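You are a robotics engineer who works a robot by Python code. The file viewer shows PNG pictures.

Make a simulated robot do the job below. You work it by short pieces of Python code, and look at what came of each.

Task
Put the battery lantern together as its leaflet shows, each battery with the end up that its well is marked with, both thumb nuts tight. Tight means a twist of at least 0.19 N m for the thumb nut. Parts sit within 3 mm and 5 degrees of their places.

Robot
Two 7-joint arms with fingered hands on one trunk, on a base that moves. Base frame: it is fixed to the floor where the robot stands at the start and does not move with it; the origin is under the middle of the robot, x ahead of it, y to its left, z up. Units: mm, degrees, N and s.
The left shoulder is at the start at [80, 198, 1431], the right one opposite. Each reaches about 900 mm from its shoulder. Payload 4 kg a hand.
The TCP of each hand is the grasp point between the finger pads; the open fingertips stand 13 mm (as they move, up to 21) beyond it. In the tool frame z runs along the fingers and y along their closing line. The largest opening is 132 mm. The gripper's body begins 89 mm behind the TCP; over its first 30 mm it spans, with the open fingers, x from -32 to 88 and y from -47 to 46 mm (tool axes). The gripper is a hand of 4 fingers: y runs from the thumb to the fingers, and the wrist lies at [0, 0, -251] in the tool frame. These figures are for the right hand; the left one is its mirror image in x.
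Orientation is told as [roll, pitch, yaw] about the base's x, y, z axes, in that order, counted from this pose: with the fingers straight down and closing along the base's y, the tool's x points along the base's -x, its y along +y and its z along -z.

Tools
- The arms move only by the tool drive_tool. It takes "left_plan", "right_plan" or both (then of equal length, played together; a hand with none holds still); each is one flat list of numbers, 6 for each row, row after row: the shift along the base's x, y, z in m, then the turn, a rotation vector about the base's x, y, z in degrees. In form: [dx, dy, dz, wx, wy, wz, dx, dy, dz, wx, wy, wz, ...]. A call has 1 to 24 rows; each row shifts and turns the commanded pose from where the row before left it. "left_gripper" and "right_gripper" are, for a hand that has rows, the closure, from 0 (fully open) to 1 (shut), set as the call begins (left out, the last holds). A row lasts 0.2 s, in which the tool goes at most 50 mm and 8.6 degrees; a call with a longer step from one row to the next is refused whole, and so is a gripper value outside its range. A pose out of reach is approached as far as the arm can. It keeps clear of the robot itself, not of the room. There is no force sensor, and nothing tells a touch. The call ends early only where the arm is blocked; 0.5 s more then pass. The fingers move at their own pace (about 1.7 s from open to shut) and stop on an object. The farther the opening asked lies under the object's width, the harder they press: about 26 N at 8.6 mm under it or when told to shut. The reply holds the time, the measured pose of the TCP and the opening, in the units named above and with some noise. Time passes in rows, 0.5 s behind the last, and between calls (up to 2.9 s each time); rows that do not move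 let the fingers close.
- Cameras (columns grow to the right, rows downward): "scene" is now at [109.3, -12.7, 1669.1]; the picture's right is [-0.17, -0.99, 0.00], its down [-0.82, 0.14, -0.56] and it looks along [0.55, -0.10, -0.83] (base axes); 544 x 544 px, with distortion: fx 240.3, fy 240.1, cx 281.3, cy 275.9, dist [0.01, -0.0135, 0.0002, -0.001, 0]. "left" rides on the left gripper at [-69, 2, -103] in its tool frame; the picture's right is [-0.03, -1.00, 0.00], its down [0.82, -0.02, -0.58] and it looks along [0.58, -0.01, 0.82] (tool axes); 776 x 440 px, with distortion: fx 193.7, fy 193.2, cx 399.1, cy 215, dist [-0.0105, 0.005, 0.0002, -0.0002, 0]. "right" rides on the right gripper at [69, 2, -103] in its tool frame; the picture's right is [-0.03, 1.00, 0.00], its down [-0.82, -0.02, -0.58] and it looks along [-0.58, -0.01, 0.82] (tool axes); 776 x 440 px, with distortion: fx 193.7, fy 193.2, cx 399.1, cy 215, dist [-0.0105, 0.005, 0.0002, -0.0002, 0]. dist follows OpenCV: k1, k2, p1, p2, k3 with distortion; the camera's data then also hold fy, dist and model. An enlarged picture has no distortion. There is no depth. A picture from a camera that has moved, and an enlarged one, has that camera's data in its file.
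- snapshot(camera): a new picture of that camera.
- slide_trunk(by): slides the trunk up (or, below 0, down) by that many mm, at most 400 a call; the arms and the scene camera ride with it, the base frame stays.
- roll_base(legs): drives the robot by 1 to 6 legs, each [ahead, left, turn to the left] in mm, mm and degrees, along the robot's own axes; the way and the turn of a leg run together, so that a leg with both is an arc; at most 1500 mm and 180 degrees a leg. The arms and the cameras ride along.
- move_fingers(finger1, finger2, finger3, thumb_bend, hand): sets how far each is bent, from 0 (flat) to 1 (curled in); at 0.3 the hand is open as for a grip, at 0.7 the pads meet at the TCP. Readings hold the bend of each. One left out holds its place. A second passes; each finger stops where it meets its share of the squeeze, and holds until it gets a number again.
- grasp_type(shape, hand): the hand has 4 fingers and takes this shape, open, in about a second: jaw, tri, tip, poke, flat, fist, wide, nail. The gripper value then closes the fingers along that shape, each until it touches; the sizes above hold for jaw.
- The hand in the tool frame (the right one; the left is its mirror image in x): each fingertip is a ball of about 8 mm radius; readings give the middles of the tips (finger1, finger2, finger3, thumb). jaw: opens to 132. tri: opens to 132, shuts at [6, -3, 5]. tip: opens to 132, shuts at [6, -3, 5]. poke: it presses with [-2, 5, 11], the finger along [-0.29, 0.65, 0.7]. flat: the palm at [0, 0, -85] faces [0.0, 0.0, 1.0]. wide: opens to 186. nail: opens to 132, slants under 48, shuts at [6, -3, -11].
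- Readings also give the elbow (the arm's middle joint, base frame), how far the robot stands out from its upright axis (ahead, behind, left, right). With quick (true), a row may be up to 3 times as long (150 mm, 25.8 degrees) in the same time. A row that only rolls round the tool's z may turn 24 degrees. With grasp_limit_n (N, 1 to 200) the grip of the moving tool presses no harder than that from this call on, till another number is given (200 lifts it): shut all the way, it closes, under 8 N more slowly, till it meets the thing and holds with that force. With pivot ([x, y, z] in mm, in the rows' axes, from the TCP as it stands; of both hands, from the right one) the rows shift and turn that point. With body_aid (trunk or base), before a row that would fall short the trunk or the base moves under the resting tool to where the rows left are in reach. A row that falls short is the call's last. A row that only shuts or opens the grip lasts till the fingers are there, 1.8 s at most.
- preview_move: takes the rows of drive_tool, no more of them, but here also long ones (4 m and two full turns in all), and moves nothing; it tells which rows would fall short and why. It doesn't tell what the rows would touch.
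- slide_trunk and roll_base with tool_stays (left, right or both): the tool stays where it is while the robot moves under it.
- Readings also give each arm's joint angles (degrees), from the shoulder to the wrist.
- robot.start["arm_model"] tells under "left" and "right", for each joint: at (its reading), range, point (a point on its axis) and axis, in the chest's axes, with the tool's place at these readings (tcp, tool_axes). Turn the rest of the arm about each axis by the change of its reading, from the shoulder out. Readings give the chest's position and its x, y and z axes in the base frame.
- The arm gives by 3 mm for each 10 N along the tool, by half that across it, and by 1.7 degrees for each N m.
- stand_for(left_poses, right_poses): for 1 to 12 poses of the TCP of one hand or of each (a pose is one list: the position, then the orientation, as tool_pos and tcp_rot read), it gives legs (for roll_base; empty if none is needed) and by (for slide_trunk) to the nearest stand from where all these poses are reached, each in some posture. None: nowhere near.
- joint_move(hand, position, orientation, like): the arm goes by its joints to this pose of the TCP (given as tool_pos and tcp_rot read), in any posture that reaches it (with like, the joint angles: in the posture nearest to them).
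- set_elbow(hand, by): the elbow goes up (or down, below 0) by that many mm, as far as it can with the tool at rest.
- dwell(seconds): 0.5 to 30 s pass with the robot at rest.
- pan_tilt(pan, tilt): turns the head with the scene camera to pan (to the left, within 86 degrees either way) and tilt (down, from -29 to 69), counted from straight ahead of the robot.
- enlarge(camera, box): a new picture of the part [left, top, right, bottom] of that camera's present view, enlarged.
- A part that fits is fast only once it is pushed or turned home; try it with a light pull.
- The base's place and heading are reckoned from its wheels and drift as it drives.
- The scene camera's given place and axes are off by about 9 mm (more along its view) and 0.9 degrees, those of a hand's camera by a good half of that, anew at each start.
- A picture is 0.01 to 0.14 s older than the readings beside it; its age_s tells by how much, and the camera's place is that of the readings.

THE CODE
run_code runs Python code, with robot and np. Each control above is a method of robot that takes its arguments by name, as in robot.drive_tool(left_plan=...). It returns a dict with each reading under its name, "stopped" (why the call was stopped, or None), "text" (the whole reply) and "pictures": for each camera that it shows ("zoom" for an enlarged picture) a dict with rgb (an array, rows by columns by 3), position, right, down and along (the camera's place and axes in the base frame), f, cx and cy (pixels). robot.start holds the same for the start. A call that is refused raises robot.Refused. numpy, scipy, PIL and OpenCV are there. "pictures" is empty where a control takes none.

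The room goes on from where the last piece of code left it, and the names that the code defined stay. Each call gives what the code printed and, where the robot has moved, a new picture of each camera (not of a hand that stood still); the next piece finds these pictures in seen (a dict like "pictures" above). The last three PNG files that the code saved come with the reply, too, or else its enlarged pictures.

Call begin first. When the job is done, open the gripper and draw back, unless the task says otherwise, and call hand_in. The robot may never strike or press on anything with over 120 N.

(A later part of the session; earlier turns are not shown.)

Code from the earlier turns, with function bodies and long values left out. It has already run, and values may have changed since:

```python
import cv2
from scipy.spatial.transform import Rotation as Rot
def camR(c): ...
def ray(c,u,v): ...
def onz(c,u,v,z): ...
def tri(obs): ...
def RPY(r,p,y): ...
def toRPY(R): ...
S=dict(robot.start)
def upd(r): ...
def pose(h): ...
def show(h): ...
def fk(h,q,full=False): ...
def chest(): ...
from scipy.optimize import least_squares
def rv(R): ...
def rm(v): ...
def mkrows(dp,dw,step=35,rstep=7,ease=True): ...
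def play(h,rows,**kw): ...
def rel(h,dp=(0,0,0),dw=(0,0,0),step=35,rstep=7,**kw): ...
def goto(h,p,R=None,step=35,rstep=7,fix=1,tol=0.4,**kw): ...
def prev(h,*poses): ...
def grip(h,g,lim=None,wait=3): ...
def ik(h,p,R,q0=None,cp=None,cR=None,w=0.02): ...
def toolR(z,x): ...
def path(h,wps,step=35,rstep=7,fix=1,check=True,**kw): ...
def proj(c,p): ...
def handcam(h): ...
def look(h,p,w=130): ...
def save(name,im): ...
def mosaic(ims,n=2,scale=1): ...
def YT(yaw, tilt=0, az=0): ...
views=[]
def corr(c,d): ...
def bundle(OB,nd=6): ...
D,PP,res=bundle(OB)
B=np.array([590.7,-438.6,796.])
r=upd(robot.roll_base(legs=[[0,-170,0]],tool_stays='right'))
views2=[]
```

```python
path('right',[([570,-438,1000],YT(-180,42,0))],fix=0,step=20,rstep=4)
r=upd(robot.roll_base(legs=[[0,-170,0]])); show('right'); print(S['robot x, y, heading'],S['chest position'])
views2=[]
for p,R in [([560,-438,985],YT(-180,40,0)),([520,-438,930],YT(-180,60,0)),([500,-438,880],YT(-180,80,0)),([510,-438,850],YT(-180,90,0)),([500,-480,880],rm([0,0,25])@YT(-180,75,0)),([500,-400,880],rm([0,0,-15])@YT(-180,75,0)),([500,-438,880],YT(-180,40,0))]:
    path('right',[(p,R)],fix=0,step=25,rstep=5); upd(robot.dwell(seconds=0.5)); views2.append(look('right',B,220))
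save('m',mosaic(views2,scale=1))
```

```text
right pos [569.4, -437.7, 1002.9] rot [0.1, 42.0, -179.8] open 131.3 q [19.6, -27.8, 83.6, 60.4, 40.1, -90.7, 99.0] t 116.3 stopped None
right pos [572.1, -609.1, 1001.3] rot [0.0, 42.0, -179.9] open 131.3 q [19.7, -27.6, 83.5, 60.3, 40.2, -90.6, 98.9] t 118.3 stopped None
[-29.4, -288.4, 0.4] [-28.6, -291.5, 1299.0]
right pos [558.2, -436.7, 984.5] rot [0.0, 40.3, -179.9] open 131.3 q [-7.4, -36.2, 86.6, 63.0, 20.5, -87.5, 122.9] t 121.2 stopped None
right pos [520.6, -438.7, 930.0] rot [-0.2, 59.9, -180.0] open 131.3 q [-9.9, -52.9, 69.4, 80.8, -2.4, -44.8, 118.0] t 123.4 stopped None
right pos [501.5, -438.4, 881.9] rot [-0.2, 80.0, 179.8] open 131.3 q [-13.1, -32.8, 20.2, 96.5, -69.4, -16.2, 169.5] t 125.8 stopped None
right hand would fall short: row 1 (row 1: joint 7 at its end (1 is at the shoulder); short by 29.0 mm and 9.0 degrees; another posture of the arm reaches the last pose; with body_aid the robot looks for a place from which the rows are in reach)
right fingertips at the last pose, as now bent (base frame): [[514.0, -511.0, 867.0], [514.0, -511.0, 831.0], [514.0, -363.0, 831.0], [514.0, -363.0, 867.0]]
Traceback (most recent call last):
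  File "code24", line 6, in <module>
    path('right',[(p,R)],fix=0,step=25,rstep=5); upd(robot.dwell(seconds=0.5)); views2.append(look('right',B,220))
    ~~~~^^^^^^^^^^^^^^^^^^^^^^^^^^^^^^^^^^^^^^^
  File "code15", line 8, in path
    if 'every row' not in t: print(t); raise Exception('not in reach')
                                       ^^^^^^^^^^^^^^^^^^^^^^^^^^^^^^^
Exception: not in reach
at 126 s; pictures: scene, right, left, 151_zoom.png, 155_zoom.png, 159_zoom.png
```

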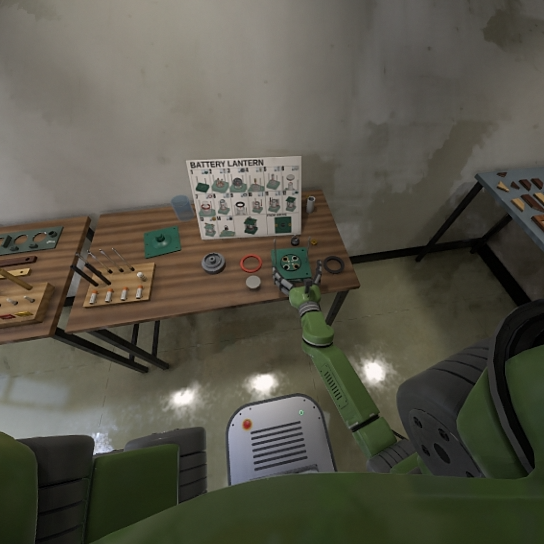

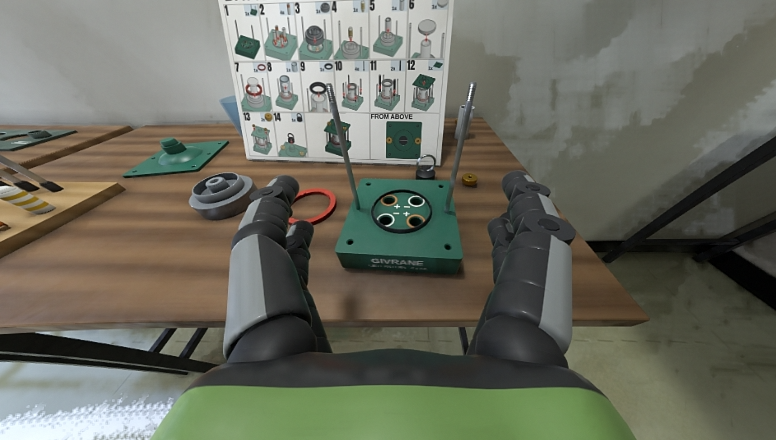

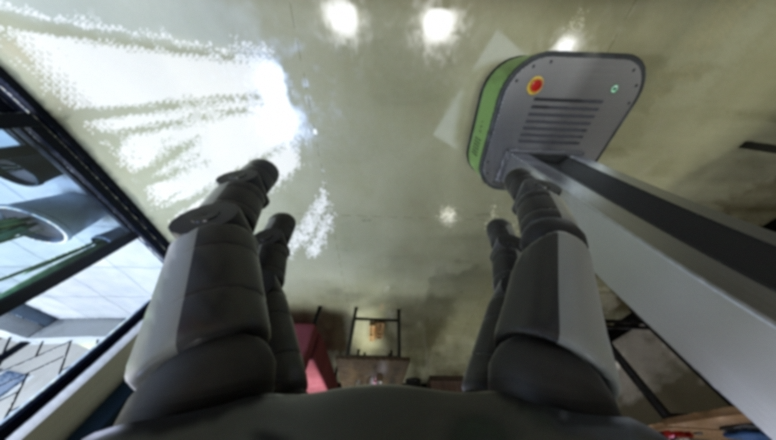

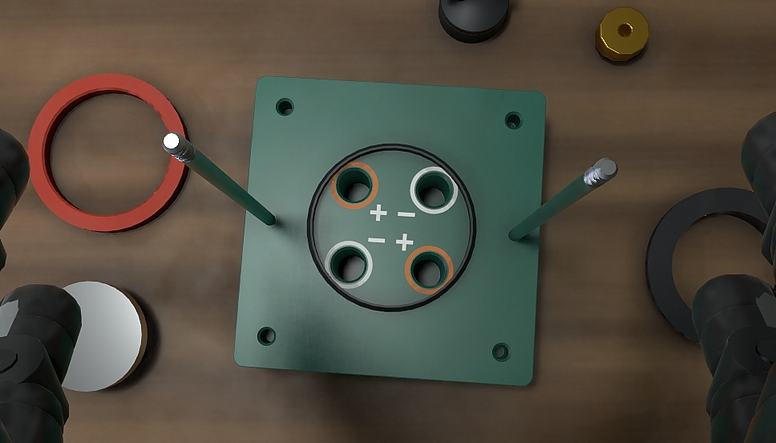

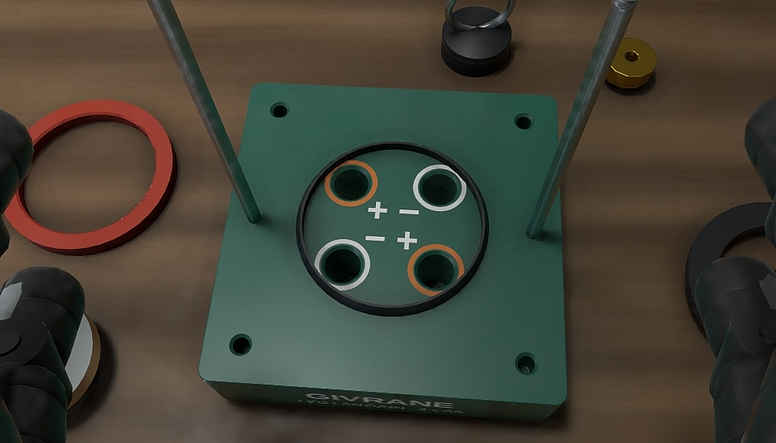

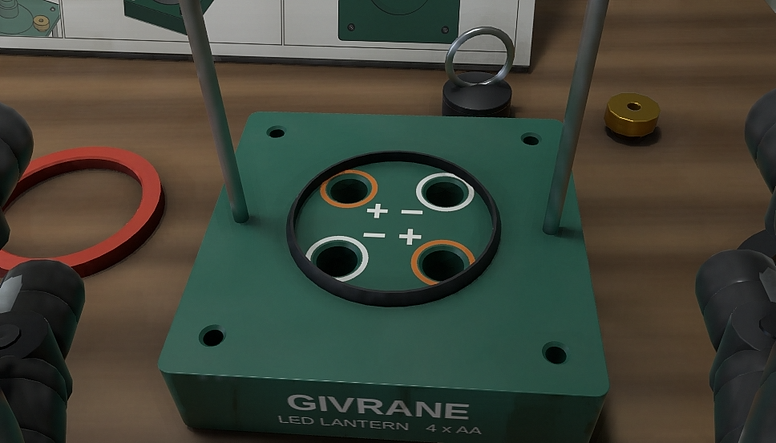

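```python
def HZ(az,tilt=90): return rm([0,0,az])@YT(-180,tilt,0)
for p,R in [([510,-470,900],HZ(25,60)),([510,-480,870],HZ(30,80)),([520,-490,850],HZ(35,90)),([520,-520,880],HZ(50,70)),([540,-500,980],HZ(40,25)),([590,-438,985],YT(-100,10,0)),([560,-438,985],YT(-30,10,0))]:
    path('right',[(p,R)],fix=0,step=25,rstep=5); upd(robot.dwell(seconds=0.5)); views2.append(look('right',B,220))
def cc(c): return corr(c,D) if c.get('cam','right')=='right' and 'corrected' not in c else c
def projN(c,P):
    q=(np.asarray(P,float)-np.array(c['position']))@camR(c); x=q[...,0]/q[...,2]; y=q[...,1]/q[...,2]
    if c.get('dist') is not None:
        k1,k2,p1,p2,k3=c['dist']; r2=x*x+y*y; s=1+k1*r2+k2*r2*r2
        x,y=x*s+2*p1*x*y+p2*(r2+2*x*x), y*s+p1*(r2+2*y*y)+2*p2*x*y
    return np.stack([c['cx']+c['f']*x,c['cy']+c.get('fy',c['f'])*y],-1)
def rect(c,ctr,half=75,res=0.25,yaw=0):
    # top view: up = +x, left = +y
    n=int(2*half/res)+1; a=np.linspace(half,-half,n); X,Y=np.meshgrid(a,a,indexing='ij')
    P=np.stack([X,Y,0*X],-1)@rm([0,0,yaw]).T+np.array(ctr)
    uv=projN(c,P).astype(np.float32)
    return cv2.remap(c['rgb'],uv[...,0],uv[...,1],cv2.INTER_LINEAR),P
save('m',mosaic([rect(cc(v),B,res=0.4,yaw=-4.2)[0] for v in views2],n=4))
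```

```text
right pos [508.2, -470.5, 899.0] rot [0.0, 60.1, -154.9] open 131.3 q [16.9, -28.7, 32.2, 100.4, 61.3, -69.8, 60.8] t 129.4 stopped None
right pos [510.4, -480.4, 869.0] rot [1.5, 79.6, -148.2] open 131.3 q [26.1, -20.2, 17.2, 89.1, 98.0, -65.3, 19.8] t 131.6 stopped None
right pos [520.6, -489.4, 851.0] rot [-147.9, 89.8, 67.1] open 131.3 q [29.8, -7.9, 9.2, 73.3, 119.4, -77.3, 4.9] t 133.5 stopped None
right pos [520.1, -518.9, 880.0] rot [-0.2, 70.2, -130.2] open 131.3 q [34.7, -3.3, 20.3, 76.9, 102.4, -103.8, 38.2] t 136.8 stopped None
right pos [539.3, -499.2, 980.6] rot [-0.2, 24.7, -139.7] open 131.3 q [11.8, -1.0, 52.1, 76.1, 76.0, -142.1, 103.9] t 140.0 stopped None
right pos [591.5, -436.9, 985.7] rot [9.9, 1.7, -100.1] open 131.3 q [-5.1, 20.3, 40.8, 63.2, 62.0, -151.4, 78.4] t 142.9 stopped None
right pos [558.8, -440.5, 984.2] rot [5.3, -8.5, -30.6] open 131.3 q [-4.9, 9.9, 48.0, 65.8, 61.6, -150.3, 7.5] t 147.9 stopped None
at 148 s; pictures: scene, right, m.png
```

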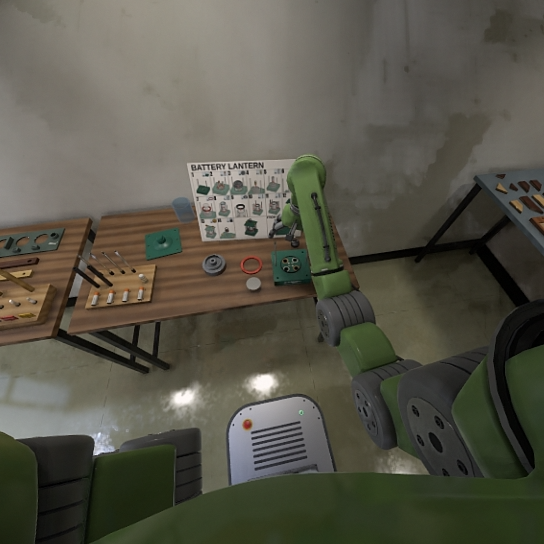

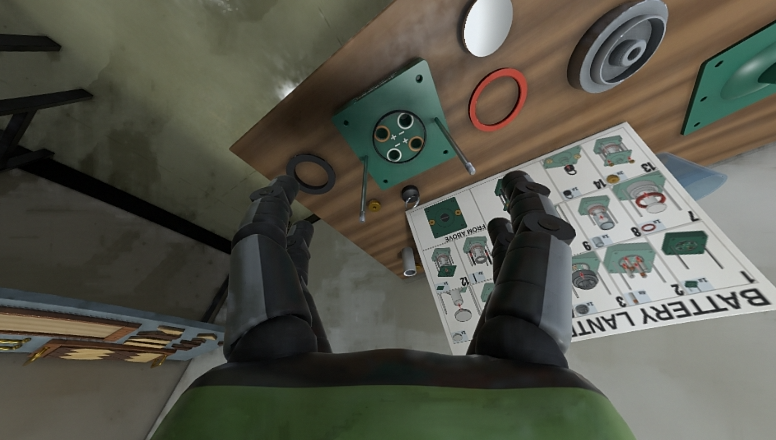

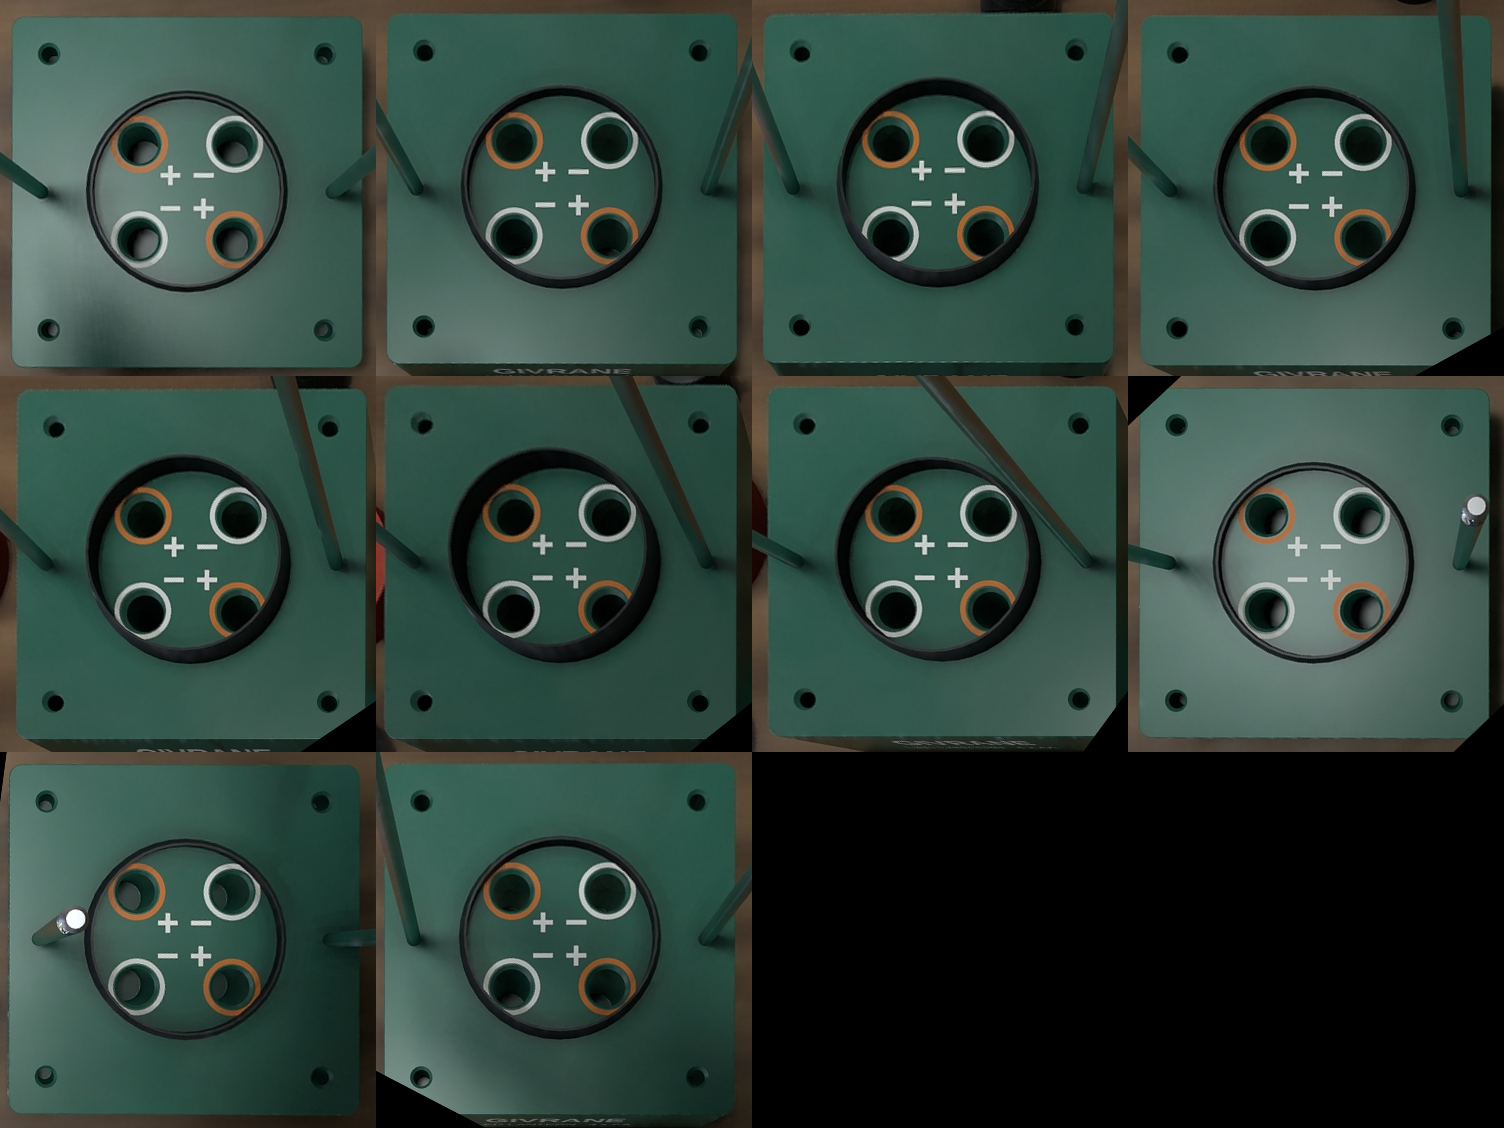

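```python
from scipy import ndimage as ndi
def samp(c,P,sig=0.6):
    key=('blur',sig)
    im=cv2.GaussianBlur(c['rgb'].astype(np.float32),(0,0),sig)
    uv=projN(c,P).astype(np.float32)
    return cv2.remap(im,uv[...,0],uv[...,1],cv2.INTER_LINEAR,borderValue=(np.nan,)*3)
def circfit(c,ctr,r,search=2.0,sign=0,fixr=False,n=90,ang=(0,360),it=3,ax=None,w=None):
    # fit a circle lying in the horizontal plane z=ctr[2] (or plane of ax[:,0],ax[:,1])
    ctr=np.array(ctr,float); E=np.eye(3) if ax is None else ax
    th=np.radians(np.linspace(ang[0],ang[1],n,endpoint=False)); U=np.stack([np.cos(th),np.sin(th)],1)
    for k in range(it):
        s=np.arange(-search,search+1e-6,0.05); rr=r+s
        P=ctr+(U[:,None,:]*rr[None,:,None])@E[:,:2].T
        I=samp(c,P); G=ndi.gaussian_filter1d(I,2,axis=1,order=1)
        g=np.linalg.norm(G,axis=2) if sign==0 else sign*(G@(np.ones(3)/3 if w is None else np.array(w)))
        g=np.nan_to_num(g); j=g.argmax(1); st=g.max(1); ok=(st>0.25*np.median(st))&(j>0)&(j<len(s)-1)&(st>0)
        pts=U[ok]*rr[j[ok]][:,None]
        if ok.sum()<8: return ctr,r,9.,0
        f=lambda x: np.r_[np.linalg.norm(pts-x[:2],axis=1)-(r if fixr else x[2]),1e-3*(x[2]-r)]
        o=least_squares(f,[0,0,r],loss='cauchy',f_scale=0.15)
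        ctr=ctr+E[:,:2]@o.x[:2]; r=r if fixr else o.x[2]; search=max(0.7,search*0.55)
    e=np.abs(o.fun[:-1]); return ctr,r,float(np.median(e)),float((e<0.25).sum()/n)
def basefeat(c,Bc,yaw,marks=True):
    out={}; Rz=rm([0,0,yaw]); off=np.zeros(3)
    if marks:
        im,P=rect(c,Bc,half=16,res=0.1,yaw=yaw); g=im.astype(float).min(2); g=ndi.gaussian_filter(g,1)
        lab,nl=ndi.label(g>(np.median(g)+np.percentile(g,98))/2); ds=[]
        for nm,(a,b) in dict(pFL=(1,1),mFR=(1,-1),mNL=(-1,1),pNR=(-1,-1)).items():
            t=Bc+Rz@np.array([6.6*a,6.6*b,0])
            for l in range(1,nl+1):
                m=lab==l; A=m.sum()*0.01
                if 9<A<32 and np.linalg.norm(P[m].mean(0)-t)<4.5: out[nm]=P[m].mean(0); ds.append(out[nm]-t)
        if ds: off=np.median(ds,0)
    for nm,(a,b) in dict(FL=(1,1),FR=(1,-1),NL=(-1,1),NR=(-1,-1)).items():
        if marks:
            p,r,e,q=circfit(c,Bc+off+Rz@np.array([19*a,19*b,0]),11.3,1.2,sign=-1,w=[1,0,0])
            if q>0.5: out['w'+nm]=p; out['r_w'+nm]=r
        p,r,e,q=circfit(c,Bc+off+Rz@np.array([55*a,55*b,0]),4.5,0.9)
        if q>0.6 and 4.1<r<4.9: out[nm]=p; out['r_'+nm]=r
    return out
FE=[]
for k,v in enumerate(views+views2):
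    c=cc(v); o=basefeat(c,B,-4.2)
    print(k,[(n,round(float(x),2)) for n,x in o.items() if n[0]=='r'],[n for n in o if n[0] in 'pm'])
    FE.append({n:proj(c,p) for n,p in o.items() if n[0]!='r'})
```

```text
0 [('r_wFL', 11.44), ('r_FL', 4.45), ('r_wFR', 11.39), ('r_FR', 4.48), ('r_wNL', 11.35), ('r_NL', 4.48), ('r_wNR', 11.43), ('r_NR', 4.48)] ['pFL', 'mFR', 'mNL', 'pNR']
1 [('r_wFL', 11.4), ('r_FL', 4.46), ('r_wFR', 11.38), ('r_FR', 4.46), ('r_wNL', 11.34), ('r_NL', 4.47), ('r_wNR', 11.42), ('r_NR', 4.47)] ['pFL', 'mFR', 'mNL', 'pNR']
2 [('r_wFL', 11.37), ('r_FL', 4.45), ('r_wFR', 11.36), ('r_FR', 4.46), ('r_wNL', 11.35), ('r_NL', 4.48), ('r_wNR', 11.39)] ['pFL', 'mFR', 'mNL', 'pNR']
3 [('r_wFL', 11.43), ('r_FL', 4.47), ('r_wFR', 11.38), ('r_wNL', 11.37), ('r_wNR', 11.43)] ['pFL', 'mFR', 'mNL', 'pNR']
4 [('r_wFL', 11.41), ('r_FL', 4.48), ('r_wFR', 11.37), ('r_FR', 4.43), ('r_wNL', 11.37), ('r_NL', 4.49), ('r_wNR', 11.39), ('r_NR', 4.46)] ['pFL', 'mFR', 'mNL', 'pNR']
5 [('r_wFL', 11.45), ('r_FL', 4.31), ('r_wFR', 11.42), ('r_wNL', 11.39), ('r_wNR', 11.45), ('r_NR', 4.5)] ['pFL', 'mFR', 'mNL', 'pNR']
6 [('r_wFL', 11.48), ('r_FL', 4.45), ('r_wFR', 11.38), ('r_FR', 4.46), ('r_wNL', 11.35), ('r_NL', 4.47), ('r_wNR', 11.42), ('r_NR', 4.48)] ['pFL', 'mFR', 'mNL', 'pNR']
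7 [('r_wFL', 11.38), ('r_FL', 4.3), ('r_wFR', 11.34), ('r_FR', 4.37), ('r_wNL', 11.34), ('r_NL', 4.47), ('r_wNR', 11.4), ('r_NR', 4.49)] ['pFL', 'mFR', 'mNL', 'pNR']
8 [('r_wFL', 11.4), ('r_FL', 4.37), ('r_wFR', 11.34), ('r_FR', 4.42), ('r_wNL', 11.35), ('r_NL', 4.32), ('r_wNR', 11.43), ('r_NR', 4.28)] ['pFL', 'mFR', 'mNL', 'pNR']
9 [('r_wFL', 11.37), ('r_FL', 4.3), ('r_wFR', 11.38), ('r_wNL', 11.35), ('r_NL', 4.31), ('r_wNR', 11.42), ('r_NR', 4.48)] ['pFL', 'mFR', 'mNL', 'pNR']
10 [('r_wFL', 11.41), ('r_FL', 4.32), ('r_wFR', 11.36), ('r_FR', 4.4), ('r_wNL', 11.33), ('r_NL', 4.3), ('r_wNR', 11.42), ('r_NR', 4.45)] ['pFL', 'mFR', 'mNL', 'pNR']
11 [('r_wFL', 11.55), ('r_FL', 4.4), ('r_wFR', 11.47), ('r_FR', 4.45), ('r_wNL', 11.44), ('r_NL', 4.4), ('r_wNR', 11.52), ('r_NR', 4.43)] ['pFL', 'mFR', 'mNL', 'pNR']
12 [('r_wFL', 11.41), ('r_FL', 4.36), ('r_wFR', 11.34), ('r_FR', 4.37), ('r_wNL', 11.34), ('r_NL', 4.33), ('r_wNR', 11.4), ('r_NR', 4.45)] ['pFL', 'mFR', 'mNL', 'pNR']
13 [('r_wFL', 11.49), ('r_FL', 4.47), ('r_wFR', 11.36), ('r_FR', 4.46), ('r_wNL', 11.31), ('r_NL', 4.45), ('r_wNR', 11.43), ('r_NR', 4.47)] ['pFL', 'mFR', 'mNL', 'pNR']
14 [('r_wFL', 11.37), ('r_FL', 4.46), ('r_wFR', 11.36), ('r_FR', 4.45), ('r_wNL', 11.35), ('r_NL', 4.47), ('r_wNR', 11.39), ('r_NR', 4.47)] ['pFL', 'mFR', 'mNL', 'pNR']
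15 [('r_wFL', 11.45), ('r_FL', 4.39), ('r_wFR', 11.4), ('r_FR', 4.15), ('r_wNL', 11.35), ('r_NL', 4.46), ('r_wNR', 11.41), ('r_NR', 4.47)] ['pFL', 'mFR', 'mNL', 'pNR']
at 148 s; pictures: none, as the robot has not moved
```

```python
SG=dict(FL=(1,1),FR=(1,-1),NL=(-1,1),NR=(-1,-1))
def modelpt(n,m):
    a,b=SG[n[-2:]]
    if n[0] in 'pm': return np.array([a*m[0],b*m[0],m[3]])
    if n[0]=='w': return np.array([a*m[1],b*m[1],m[4]])
    return np.array([a*m[2],b*m[2],0])
def tweak(c,t):
    # small pose error of the tool, in base axes, about the TCP
    p=c['tool'][0]; Rr=rm(t[3:]); c2=dict(c); c2['position']=p+t[:3]+Rr@(np.array(c['position'])-p)
    for k in('right','down','along'): c2[k]=Rr@np.array(c[k])
    return c2
allv=views+views2; sets=[0]*6+[1]*10
def runBA(sp=0.3,sr=0.08,nd=6):
    def f(x):
        d=x[:nd]; m=x[7:12]; bp=x[12:20].reshape(2,4); T=x[20:].reshape(-1,6); out=[]
        for v,s,fe,t in zip(allv,sets,FE,T):
            c=tweak(corr(v,d),t); Pw=np.array([modelpt(n,m) for n in fe])@rm([0,0,bp[s,3]]).T+bp[s,:3]
            out.append((projN(c,Pw)-np.array(list(fe.values()))).ravel()/0.3)
        return np.concatenate(out+[(T[:,:3]/sp).ravel(),(T[:,3:]/sr).ravel(),[x[6]*0.1]])
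    s=least_squares(f,np.r_[D[:6],0,6.6,19,55,0.5,0.5,B,-4.2,B,-4.2,np.zeros(6*16)],loss='soft_l1')
    sd=np.sqrt(np.diag(np.linalg.inv(s.jac.T@s.jac)))
    with np.printoptions(precision=2):
        print('D',s.x[:7],sd[:7]); print('model',s.x[7:12]); print('base',s.x[12:20].reshape(2,4)); print('px rms',0.3*np.sqrt(np.mean(s.fun[:-97]**2)))
        print(s.x[20:].reshape(-1,6))
    return s.x
x=runBA(); x7=runBA(nd=7)
```

```text
D [ 0.67 -2.09 -6.87 -0.3  -0.27 -0.33 -0.  ] [ 0.34  0.36  0.88  0.05  0.05  0.08 10.  ]
model [ 6.63 19.04 55.2   0.19  0.19]
base [[ 590.8  -438.54  795.33   -4.5 ]
 [ 591.02 -437.55  795.42   -4.43]]
px rms 0.13915793795884912
[[-0.36 -0.18  0.05 -0.06  0.05 -0.02]
 [-0.12 -0.56  0.07 -0.09  0.04 -0.05]
 [-0.21  0.05  0.48  0.02  0.05  0.01]
 [ 0.47  0.15 -0.32  0.01 -0.08 -0.02]
 [-0.    0.72  0.12  0.08 -0.    0.01]
 [ 0.48 -0.05 -0.6  -0.04 -0.01  0.03]
 [ 1.21  0.05 -0.06  0.02 -0.09 -0.  ]
 [ 0.06 -0.12 -0.03 -0.02  0.03 -0.03]
 [-0.76 -0.15 -0.03  0.05 -0.02 -0.01]
 [ 0.97  0.35 -0.07 -0.02 -0.04  0.03]
 [-0.1   1.39 -0.01  0.03 -0.02  0.03]
 [ 0.24 -0.44 -1.04 -0.03  0.06  0.03]
 [-0.98  0.79  0.4   0.05  0.06 -0.04]
 [-0.07  0.03  0.16  0.02  0.01  0.04]
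 [ 0.01 -0.17  0.38 -0.03 -0.01  0.06]
 [-0.11 -0.39 -0.16 -0.04  0.06 -0.07]]
D [ 0.66 -2.07 -6.33 -0.3  -0.27 -0.33 -0.24] [0.34 0.35 0.98 0.05 0.05 0.08 0.19]
model [ 6.63 19.05 55.22  0.17  0.18]
base [[ 590.78 -438.54  795.29   -4.51]
 [ 591.06 -437.55  795.36   -4.44]]
px rms 0.13854269288830262
[[-0.36 -0.17  0.   -0.06  0.05 -0.02]
 [-0.08 -0.56  0.05 -0.09  0.04 -0.05]
 [-0.21  0.04  0.54  0.01  0.04  0.02]
 [ 0.45  0.15 -0.19  0.02 -0.08 -0.01]
 [-0.01  0.78  0.12  0.07 -0.    0.01]
 [ 0.42 -0.05 -0.54 -0.04 -0.01  0.02]
 [ 1.29  0.05 -0.11  0.02 -0.08 -0.  ]
 [ 0.1  -0.12 -0.04 -0.02  0.03 -0.03]
 [-0.76 -0.15 -0.02  0.04 -0.02 -0.01]
 [ 0.99  0.35 -0.07 -0.02 -0.04  0.03]
 [-0.12  1.35  0.01  0.03 -0.02  0.04]
 [ 0.2  -0.49 -1.03 -0.03  0.05  0.03]
 [-0.97  0.77  0.4   0.04  0.06 -0.04]
 [-0.07  0.02  0.15  0.02  0.01  0.04]
 [ 0.03 -0.15  0.43 -0.03 -0.01  0.06]
 [-0.13 -0.37 -0.12 -0.05  0.06 -0.07]]
at 148 s; pictures: none, as the robot has not moved
```

```python
D=x[:6].copy(); MOD=x[7:12].copy(); B=x[16:19].copy(); BY=x[19]
def basepose(c,Bc=None,yaw=None,marks=True,freez=False):
    Bc=B if Bc is None else Bc; yaw=BY if yaw is None else yaw
    o=basefeat(c,Bc,yaw,marks); fe={n:proj(c,p) for n,p in o.items() if n[0]!='r'}
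    M=np.array([modelpt(n,MOD) for n in fe]); U=np.array(list(fe.values()))
    f=lambda y: np.r_[(projN(c,M@rm([0,0,y[3]]).T+y[:3])-U).ravel()/0.3,(y[2]-Bc[2])/(5 if freez else 0.01)]
    s=least_squares(f,np.r_[Bc,yaw],loss='soft_l1'); return s.x,len(fe),0.3*np.sqrt(np.mean(s.fun**2))
path('right',[([560,-470,990],YT(-100,20,0)),([540,-480,985],HZ(25,45)),([510,-470,900],HZ(25,60))],fix=0)
np.set_printoptions(precision=2)
for i in range(8):
    v=look('right',B,220); print(S['time_s'],S['right_tool_pos'],S['right_tcp_rot'],v['position'],basepose(cc(v),freez=True),S['chest position'])
    if i<4: upd(robot.dwell(seconds=0.5))
    else: upd(robot.drive_tool(right_plan=[0]*6))
```

```text
right pos [509.0, -468.6, 899.9] rot [-0.1, 60.0, -155.0] open 131.3 q [16.7, -32.9, 39.7, 92.7, 61.6, -65.7, 56.1] t 156.1 stopped None
156.1 [509.0, -468.6, 899.9] [-0.1, 60.0, -155.0] [ 462.4 -491.2 1011.1] (array([ 593.06, -435.71,  795.62,   -4.47]), 11, np.float64(0.1096881597498761)) [-29.5, -287.9, 1314.2]
156.6 [509.0, -468.5, 899.9] [-0.1, 60.0, -155.0] [ 462.3 -491.2 1011.1] (array([ 592.9 , -435.83,  795.77,   -4.47]), 11, np.float64(0.09340150250466292)) [-29.5, -287.9, 1314.2]
157.1 [509.0, -468.5, 899.9] [-0.1, 60.0, -155.0] [ 462.4 -491.2 1011.1] (array([ 593.02, -435.82,  795.74,   -4.45]), 11, np.float64(0.09908334262443196)) [-29.5, -287.9, 1314.2]
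157.6 [509.0, -468.5, 899.9] [-0.1, 60.0, -155.0] [ 462.4 -491.2 1011.1] (array([ 592.96, -435.82,  795.79,   -4.47]), 11, np.float64(0.09451461029122994)) [-29.5, -287.9, 1314.2]
158.2 [509.0, -468.5, 899.9] [-0.1, 60.0, -155.0] [ 462.4 -491.2 1011.1] (array([ 593.  , -435.82,  795.73,   -4.46]), 11, np.float64(0.09631560507984417)) [-29.5, -287.9, 1314.2]
158.4 [509.0, -468.5, 899.9] [-0.1, 60.0, -155.0] [ 462.4 -491.2 1011.1] (array([ 593.  , -435.82,  795.73,   -4.45]), 11, np.float64(0.10052246168837889)) [-29.5, -287.9, 1314.2]
158.7 [509.0, -468.5, 899.9] [-0.1, 60.0, -155.0] [ 462.4 -491.2 1011.2] (array([ 592.99, -435.84,  795.83,   -4.46]), 11, np.float64(0.09705887275177315)) [-29.5, -287.9, 1314.2]
159.0 [509.0, -468.5, 899.9] [-0.1, 60.0, -155.0] [ 462.4 -491.2 1011.1] (array([ 593.  , -435.81,  795.73,   -4.46]), 11, np.float64(0.09384187262183977)) [-29.5, -287.9, 1314.2]
at 159 s; pictures: scene, right, 205_zoom.png, 207_zoom.png, 209_zoom.png
```

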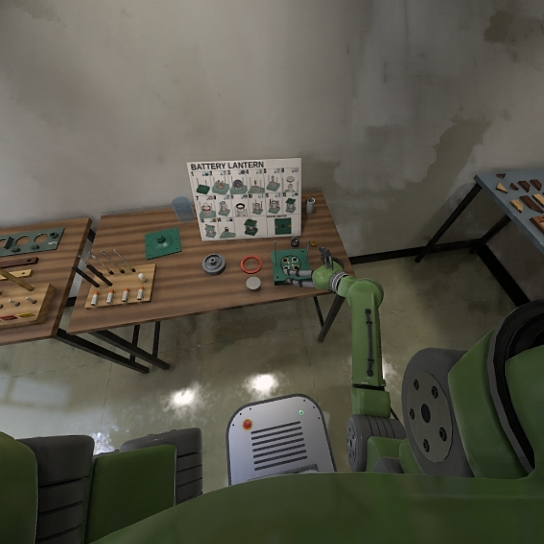

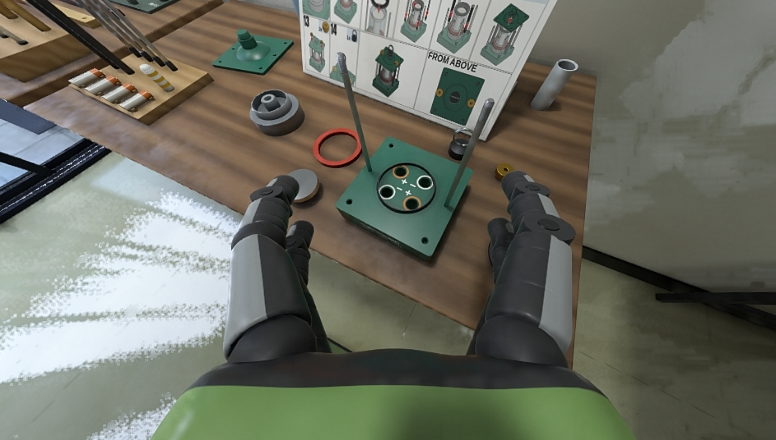

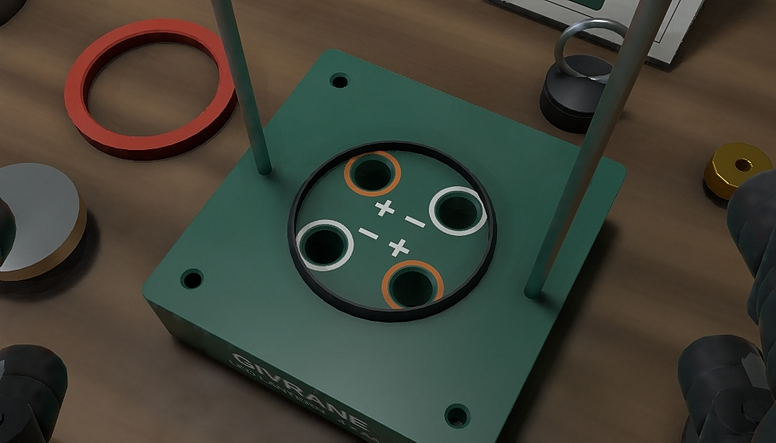

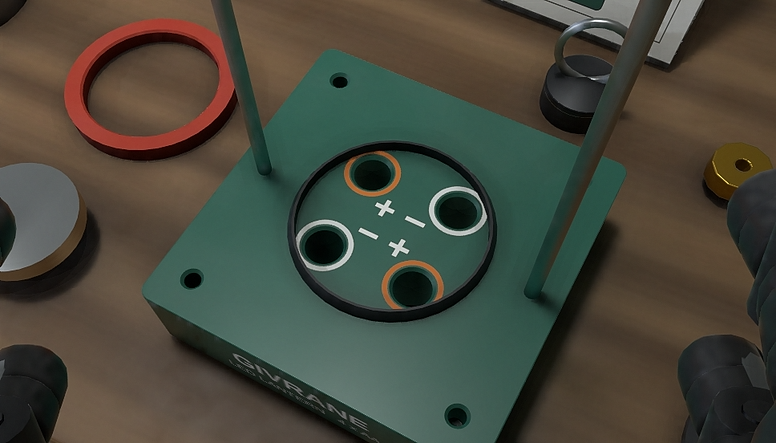

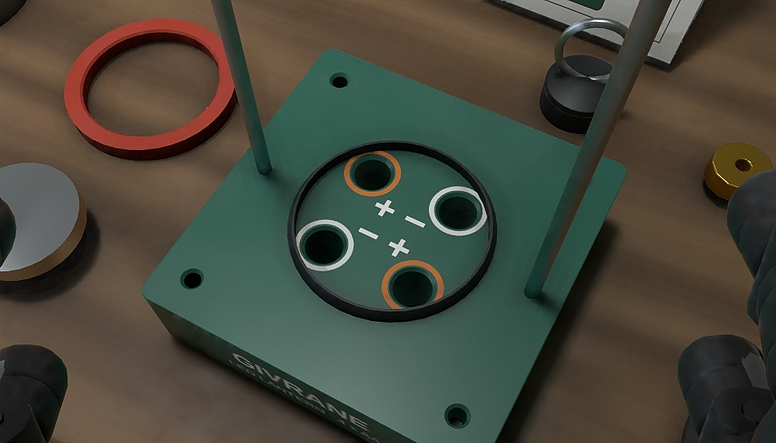

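```python
cmd=np.zeros(3); v0=None
for d in [(0,0,0),(1,0,0),(0,1,0),(0,0,-2),(5,0,0),(0,5,0),(0,0,-10),(-6,-6,12),(0,30,0),(0,-30,0),(30,0,0),(-30,0,0),(0,0,40),(0,0,-40)]:
    rel('right',d,step=15); cmd+=d
    v=look('right',B,220); b=basepose(cc(v),freez=True)[0]; p=pose('right')[0]; true=p-(b[:3]-B)
    if v0 is None: v0=(p,true)
    print(d,'read-cmd',p-v0[0]-cmd,'vis-cmd',true-v0[1]-cmd,'base',b,S['right_tcp_rot'],S['chest position'])
save('m',v['rgb'][:20,:20])
```

```text
(0, 0, 0) read-cmd [0. 0. 0.] vis-cmd [0. 0. 0.] base [ 593.   -435.83  795.74   -4.46] [-0.1, 60.0, -155.0] [-29.5, -287.9, 1314.2]
(1, 0, 0) read-cmd [ 0.3  0.1 -0.1] vis-cmd [ 1.93  2.52 -0.22] base [ 591.37 -438.25  795.86   -4.51] [-0.1, 59.8, -155.1] [-29.5, -287.9, 1314.2]
(0, 1, 0) read-cmd [ 0.4 -0.9 -0.1] vis-cmd [ 2.06  1.61 -0.51] base [ 591.34 -438.34  796.15   -4.52] [-0.1, 60.0, -155.0] [-29.5, -287.9, 1314.2]
(0, 0, -2) read-cmd [-1.3  0.1 -0.3] vis-cmd [ 0.55  0.37 -0.07] base [ 591.16 -436.11  795.51   -4.51] [-0.1, 60.0, -155.1] [-29.4, -287.9, 1314.2]
(5, 0, 0) read-cmd [ 0.3 -0.5 -0.6] vis-cmd [2.14 1.39 0.03] base [ 591.16 -437.72  795.11   -4.43] [-0.2, 60.0, -155.1] [-29.2, -288.0, 1314.2]
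(0, 5, 0) read-cmd [ 0.8 -0.4 -1.4] vis-cmd [ 3.57  1.35 -0.18] base [ 590.23 -437.58  794.52   -4.44] [-0.1, 60.0, -155.0] [-29.5, -287.9, 1314.2]
(0, 0, -10) read-cmd [-0.8 -1.  -0.8] vis-cmd [ 0.48  1.16 -1.17] base [ 591.72 -437.99  796.11   -4.51] [-0.2, 60.0, -155.0] [-29.4, -288.0, 1314.2]
(-6, -6, 12) read-cmd [-0.7  0.1 -0.1] vis-cmd [2.01 2.12 0.55] base [ 590.29 -437.85  795.08   -4.46] [-0.1, 60.0, -155.0] [-29.9, -287.9, 1314.2]
(0, 30, 0) read-cmd [ 1.3  0.2 -1. ] vis-cmd [ 2.49  2.63 -0.76] base [ 591.82 -438.26  795.5    -4.41] [-0.1, 59.9, -155.0] [-29.5, -287.9, 1314.2]
(0, -30, 0) read-cmd [ 0.5 -1.  -0.7] vis-cmd [ 0.98  1.56 -0.89] base [ 592.53 -438.39  795.93   -4.47] [-0.3, 60.1, -155.1] [-29.3, -288.2, 1314.2]
(30, 0, 0) read-cmd [ 1.3  0.1 -1.6] vis-cmd [ 3.45  1.88 -1.6 ] base [ 590.85 -437.61  795.74   -4.43] [-0.2, 60.1, -155.0] [-29.6, -287.9, 1314.2]
(-30, 0, 0) read-cmd [ 0.4 -0.7 -0.7] vis-cmd [ 2.85  1.81 -0.25] base [ 590.55 -438.34  795.29   -4.56] [-0.1, 60.0, -155.1] [-29.4, -287.9, 1314.2]
(0, 0, 40) read-cmd [ 0.4 -0.7 -0.7] vis-cmd [ 2.39  1.09 -2.71] base [ 591.02 -437.62  797.75   -4.36] [-0.1, 59.9, -154.9] [-29.4, -287.9, 1314.2]
(0, 0, -40) read-cmd [ 0.5 -0.4  0.4] vis-cmd [2.32 1.71 0.43] base [ 591.18 -437.94  795.7    -4.51] [-0.3, 59.9, -155.0] [-29.5, -287.9, 1314.2]
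at 170 s; pictures: scene, m.png
```

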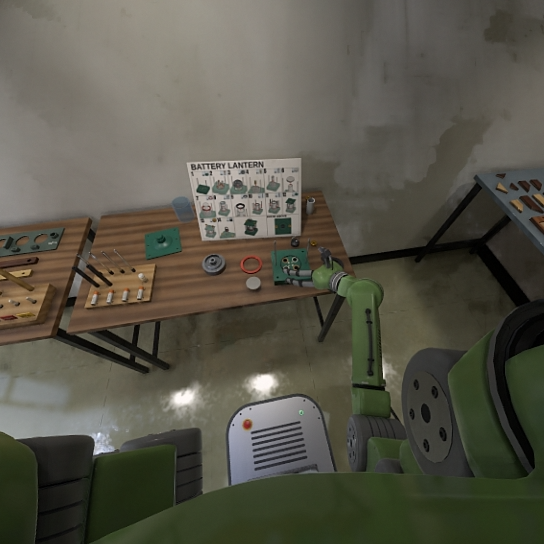

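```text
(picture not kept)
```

```python
ts=[];Rs=[]
for v in allv:
    p,R=v['tool']; ts.append(R.T@(np.array(v['position'])-p)); Rs.append(R.T@camR(v))
print(np.mean(ts,0),np.std(ts,0)); Rn=Rot.from_matrix(Rs).mean().as_matrix(); print(np.std([rv(r@Rn.T) for r in Rs],0))
tn=np.mean(ts,0); TC=tn+Rn@D[:3]; RC=Rn@rm(D[3:6]); print(TC,RC)
def camat(c,p,R):
    c2=dict(c); c2['position']=p+R@TC; c2['right'],c2['down'],c2['along']=(R@RC).T; c2['corrected']=1; return c2
def pnp(v,marks=True):
    c=cc(v); o=basefeat(c,B,BY,marks); fe={n:proj(c,p) for n,p in o.items() if n[0]!='r'}
    M=np.array([modelpt(n,MOD) for n in fe])@rm([0,0,BY]).T+B; U=np.array(list(fe.values())); p,R=v['tool']
    f=lambda y: np.r_[(projN(camat(v,p+y[:3],rm(y[3:])@R),M)-U).ravel()/0.2,y[:3]/5,y[3:]/0.15]
    s=least_squares(f,np.zeros(6),loss='soft_l1'); return p+s.x[:3],rm(s.x[3:])@R,len(fe)
cmd=np.zeros(3); v0=None
for d in [(0,0,0),(1,0,0),(0,1,0),(0,0,-2),(5,0,0),(0,5,0),(0,0,-10),(-6,-6,12),(0,30,0),(0,-30,0),(30,0,0),(-30,0,0),(0.5,0,0),(0.5,0,0),(-0.5,0,0),(-0.5,0,0)]:
    rel('right',d,step=15); cmd+=d
    v=look('right',B,220); true,Rt,n=pnp(v); p,R=pose('right')
    if v0 is None: v0=(p,true,Rt)
    print(d,'read-vis',p-true,'vis-cmd',true-v0[1]-cmd,'rot vis',rv(Rt@v0[2].T),'rot read-vis',rv(R@Rt.T),n)
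save('m',v['rgb'][:20,:20])
```

```text
[  70.33    1.32 -103.38] [0.63 0.98 0.74]
[0.11 0.07 0.08]
[  75.99    2.13 -107.79] [[-0.02 -0.81 -0.58]
 [ 1.   -0.02 -0.02]
 [ 0.01 -0.58  0.81]]
(0, 0, 0) read-vis [ 0.07 -0.53  1.16] vis-cmd [0. 0. 0.] rot vis [0. 0. 0.] rot read-vis [0.08 0.05 0.11] 11
(1, 0, 0) read-vis [-0.82 -2.16  0.5 ] vis-cmd [-0.61  0.62 -0.34] rot vis [-0.08 -0.07 -0.01] rot read-vis [0.11 0.1  0.03] 11
(0, 1, 0) read-vis [0.   0.35 0.85] vis-cmd [-0.03 -0.28 -0.28] rot vis [-0.05  0.   -0.03] rot read-vis [ 0.04  0.01 -0.04] 11
(0, 0, -2) read-vis [0.61 0.39 1.2 ] vis-cmd [-0.64 -0.13 -0.04] rot vis [-0.07 -0.08  0.02] rot read-vis [ 0.1  -0.    0.02] 11
(5, 0, 0) read-vis [ 0.03 -1.39  1.25] vis-cmd [-0.65 -0.24 -0.29] rot vis [-0.07 -0.07 -0.01] rot read-vis [ 0.1  -0.    0.05] 11
(0, 5, 0) read-vis [-0.12 -0.83  1.27] vis-cmd [-0.61  0.1  -0.21] rot vis [-0.04 -0.1  -0.03] rot read-vis [0.07 0.02 0.07] 11
(0, 0, -10) read-vis [-0.72 -0.16  0.78] vis-cmd [-0.71 -0.37  0.69] rot vis [-0.01 -0.07  0.01] rot read-vis [0.09 0.02 0.11] 11
(-6, -6, 12) read-vis [ 0.06 -2.05  0.64] vis-cmd [-1.28  0.22 -0.38] rot vis [-0.04 -0.09 -0.04] rot read-vis [0.07 0.01 0.08] 11
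(0, 30, 0) read-vis [ 0.27 -0.54  0.22] vis-cmd [-1.6  -0.49  0.14] rot vis [-0.04 -0.03 -0.12] rot read-vis [ 0.07 -0.05  0.16] 11
(0, -30, 0) read-vis [0.34 0.15 0.25] vis-cmd [-0.17 -0.58  0.61] rot vis [ 0.08 -0.05  0.06] rot read-vis [0.08 0.04 0.03] 11
(30, 0, 0) read-vis [-0.44  0.61  0.89] vis-cmd [0.31 0.16 0.57] rot vis [-0.06  0.06 -0.01] rot read-vis [ 0.04 -0.05 -0.15] 11
(-30, 0, 0) read-vis [-0.05 -0.51  0.96] vis-cmd [-0.37 -1.53  0.3 ] rot vis [ 0.03 -0.1   0.01] rot read-vis [ 0.13 -0.03 -0.  ] 11
(0.5, 0, 0) read-vis [-0.1  -0.42  1.09] vis-cmd [-0.63 -1.81  0.18] rot vis [-0.01 -0.05  0.  ] rot read-vis [ 0.18 -0.08  0.01] 11
(0.5, 0, 0) read-vis [-0.94 -0.58  0.31] vis-cmd [-0.88 -1.35  0.16] rot vis [-0.06 -0.1  -0.03] rot read-vis [ 0.18 -0.05 -0.05] 11
(-0.5, 0, 0) read-vis [ 0.71 -0.08  1.09] vis-cmd [-0.54 -1.36 -0.33] rot vis [ 0.01 -0.08  0.01] rot read-vis [ 0.16 -0.05 -0.  ] 11
(-0.5, 0, 0) read-vis [ 1.04 -0.03  1.25] vis-cmd [-0.36 -1.4  -0.49] rot vis [-0.01 -0.1   0.  ] rot read-vis [ 0.17 -0.02  0.01] 11
at 180 s; pictures: scene, m.png
```

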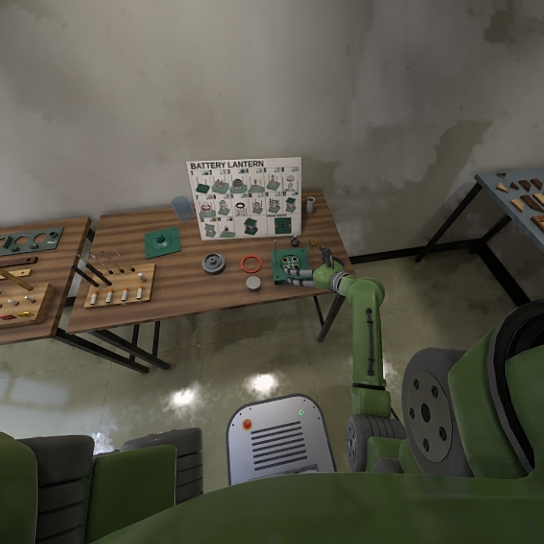

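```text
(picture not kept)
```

```python
def drawcirc(im,c,ctr,r,ax=None,col=(0,255,0),ang=(0,360)):
    E=np.eye(3) if ax is None else ax; th=np.radians(np.linspace(*ang,73))
    P=np.array(ctr)+r*np.stack([np.cos(th),np.sin(th)],1)@E[:,:2].T
    cv2.polylines(im,[np.round(projN(c,P)*16).astype(np.int32)],False,col,1,cv2.LINE_AA,4); return im
def frame(n):
    n=np.array(n,float);n/=np.linalg.norm(n); a=np.array([1.,0,0]) if abs(n[0])<0.9 else np.array([0,1.,0]); a-=n*(a@n); a/=np.linalg.norm(a); return np.array([a,np.cross(n,a),n]).T
def drawball(im,c,ctr,r,col=(0,255,0)): return drawcirc(im,c,ctr,r,frame(np.array(ctr)-c['position']),col)
def drawline(im,c,a,b,col=(0,255,0)):
    cv2.polylines(im,[np.round(projN(c,np.linspace(a,b,10))*16).astype(np.int32)],False,col,1,cv2.LINE_AA,4); return im
def drawpt(im,c,p,col=(255,0,255),s=5):
    u,v=np.round(proj(c,p)).astype(int); cv2.line(im,(u-s,v),(u+s,v),col,1); cv2.line(im,(u,v-s),(u,v+s),col,1); return im
def bright(c,g=0.6): return np.ascontiguousarray((255*(c['rgb']/255.)**g).astype(np.uint8))
def intool(v): return camat(v,np.zeros(3),np.eye(3))
def zoom(h,box):
    z=dict(robot.enlarge(camera=h,box=[int(b) for b in box])['pictures']['zoom']); z['cam']=h
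    if h!='scene': z['tool']=pose(h)
    return z
grip('right',0.88)
v=zoom('right',[330,165,470,245]); c=intool(v); im=bright(v)
for t in S['right_fingertips']: drawball(im,c,t,8); drawpt(im,c,t)
save('a',im)
v=zoom('right',[200,150,600,380]); vf=intool(v); im=bright(v)
for y in range(-70,71,10): drawline(im,vf,[28,y,-70],[28,y,20],(0,160,0) if y%50 else (255,255,0))
for z_ in range(-70,21,10): drawline(im,vf,[28,-70,z_],[28,70,z_],(0,160,0) if z_%50 else (255,255,0))
save('b',im)
```

```text
open 16.1 tips [[18.6, 16.4, 5.3], [-18.6, 16.1, 4.7], [-18.4, -16.7, 5.1], [18.2, -16.4, 4.5]] [0.65, 0.65, 0.65, 0.65]
at 183 s; pictures: scene, right, a.png, b.png
```

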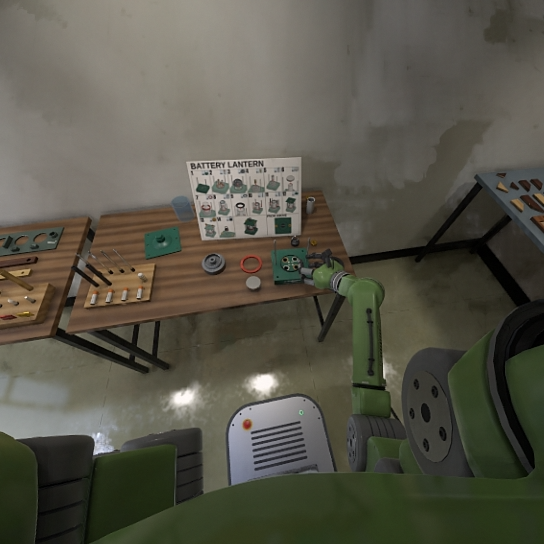

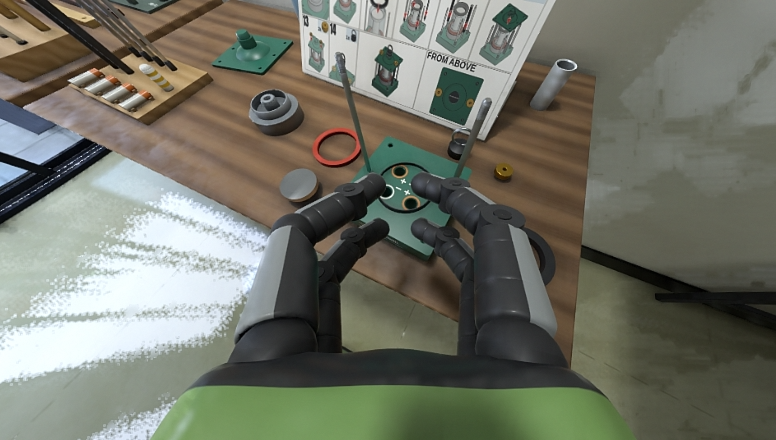

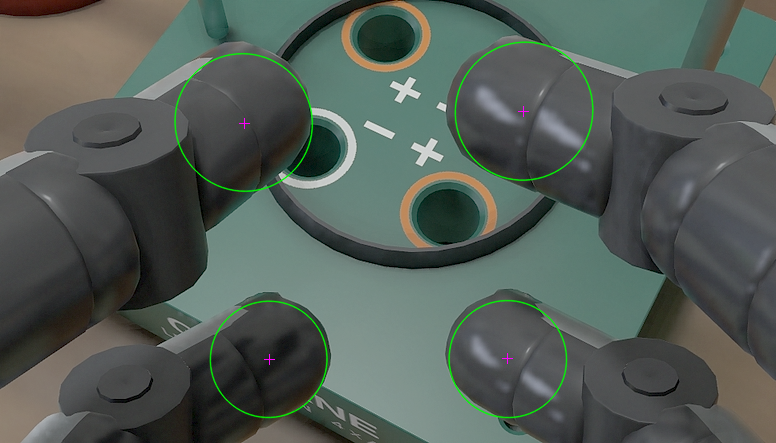

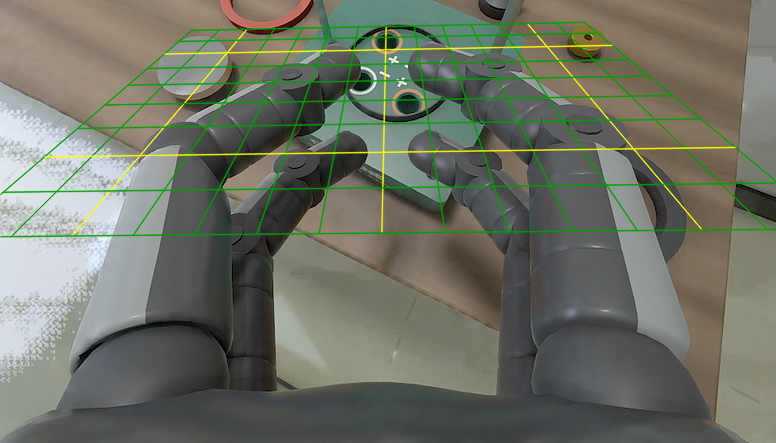

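```python
def cc(c):
    if 'corrected' in c or c.get('cam')!='right': return c
    a=corr(c,D); p,R=c['tool']; b=camat(c,p,R)
    a['position']=(a['position']*0.6+b['position']*0.4); a['corrected']=1; return a
grip('right',0.0,wait=0)
path('right',[([470,-450,1000],HZ(20,45)),([470,-420,1010],YT(-100,15,0))],fix=0)
r=upd(robot.roll_base(legs=[[120,370,0]])); show('right'); print(S['robot x, y, heading'],S['chest position'])
path('right',[([520,100,1000],YT(-10,10,40)),([500,200,960],YT(0,10,40))],fix=0)
T=np.array([630,215,780.])
tv=[zoom('right',[220,40,580,245])]
```

```text
open 131.7 tips [[18.8, 73.7, 5.3], [-18.3, 74.6, 4.9], [-18.2, -73.8, 5.3], [18.2, -73.2, 5.6]] [0.3, 0.3, 0.3, 0.3]
STOPPED stopped in row 4 (right hand): the arm was blocked (arm near the robot's body); the commanded pose is now the measured one
right pos [491.4, -461.1, 942.5] rot [0.5, 53.8, -157.0] open 131.7 q [12.5, -40.0, 50.4, 98.9, 51.8, -76.0, 74.7] t 186.1 stopped stopped in row 4 (right hand): the arm was blocked (arm near the robot's body); the commanded pose is now the measured one
Traceback (most recent call last):
  File "code32", line 7, in <module>
    path('right',[([470,-450,1000],HZ(20,45)),([470,-420,1010],YT(-100,15,0))],fix=0)
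    ~~~~^^^^^^^^^^^^^^^^^^^^^^^^^^^^^^^^^^^^^^^^^^^^^^^^^^^^^^^^^^^^^^^^^^^^^^^^^^^^^
  File "code15", line 12, in path
    if r['stopped'] or np.linalg.norm(p0-p)>12 or np.linalg.norm(rv(R@Rc.T))>4: show(h); raise Exception('path failed')
                                                                                         ^^^^^^^^^^^^^^^^^^^^^^^^^^^^^^
Exception: path failed
at 186 s; pictures: scene, right
```

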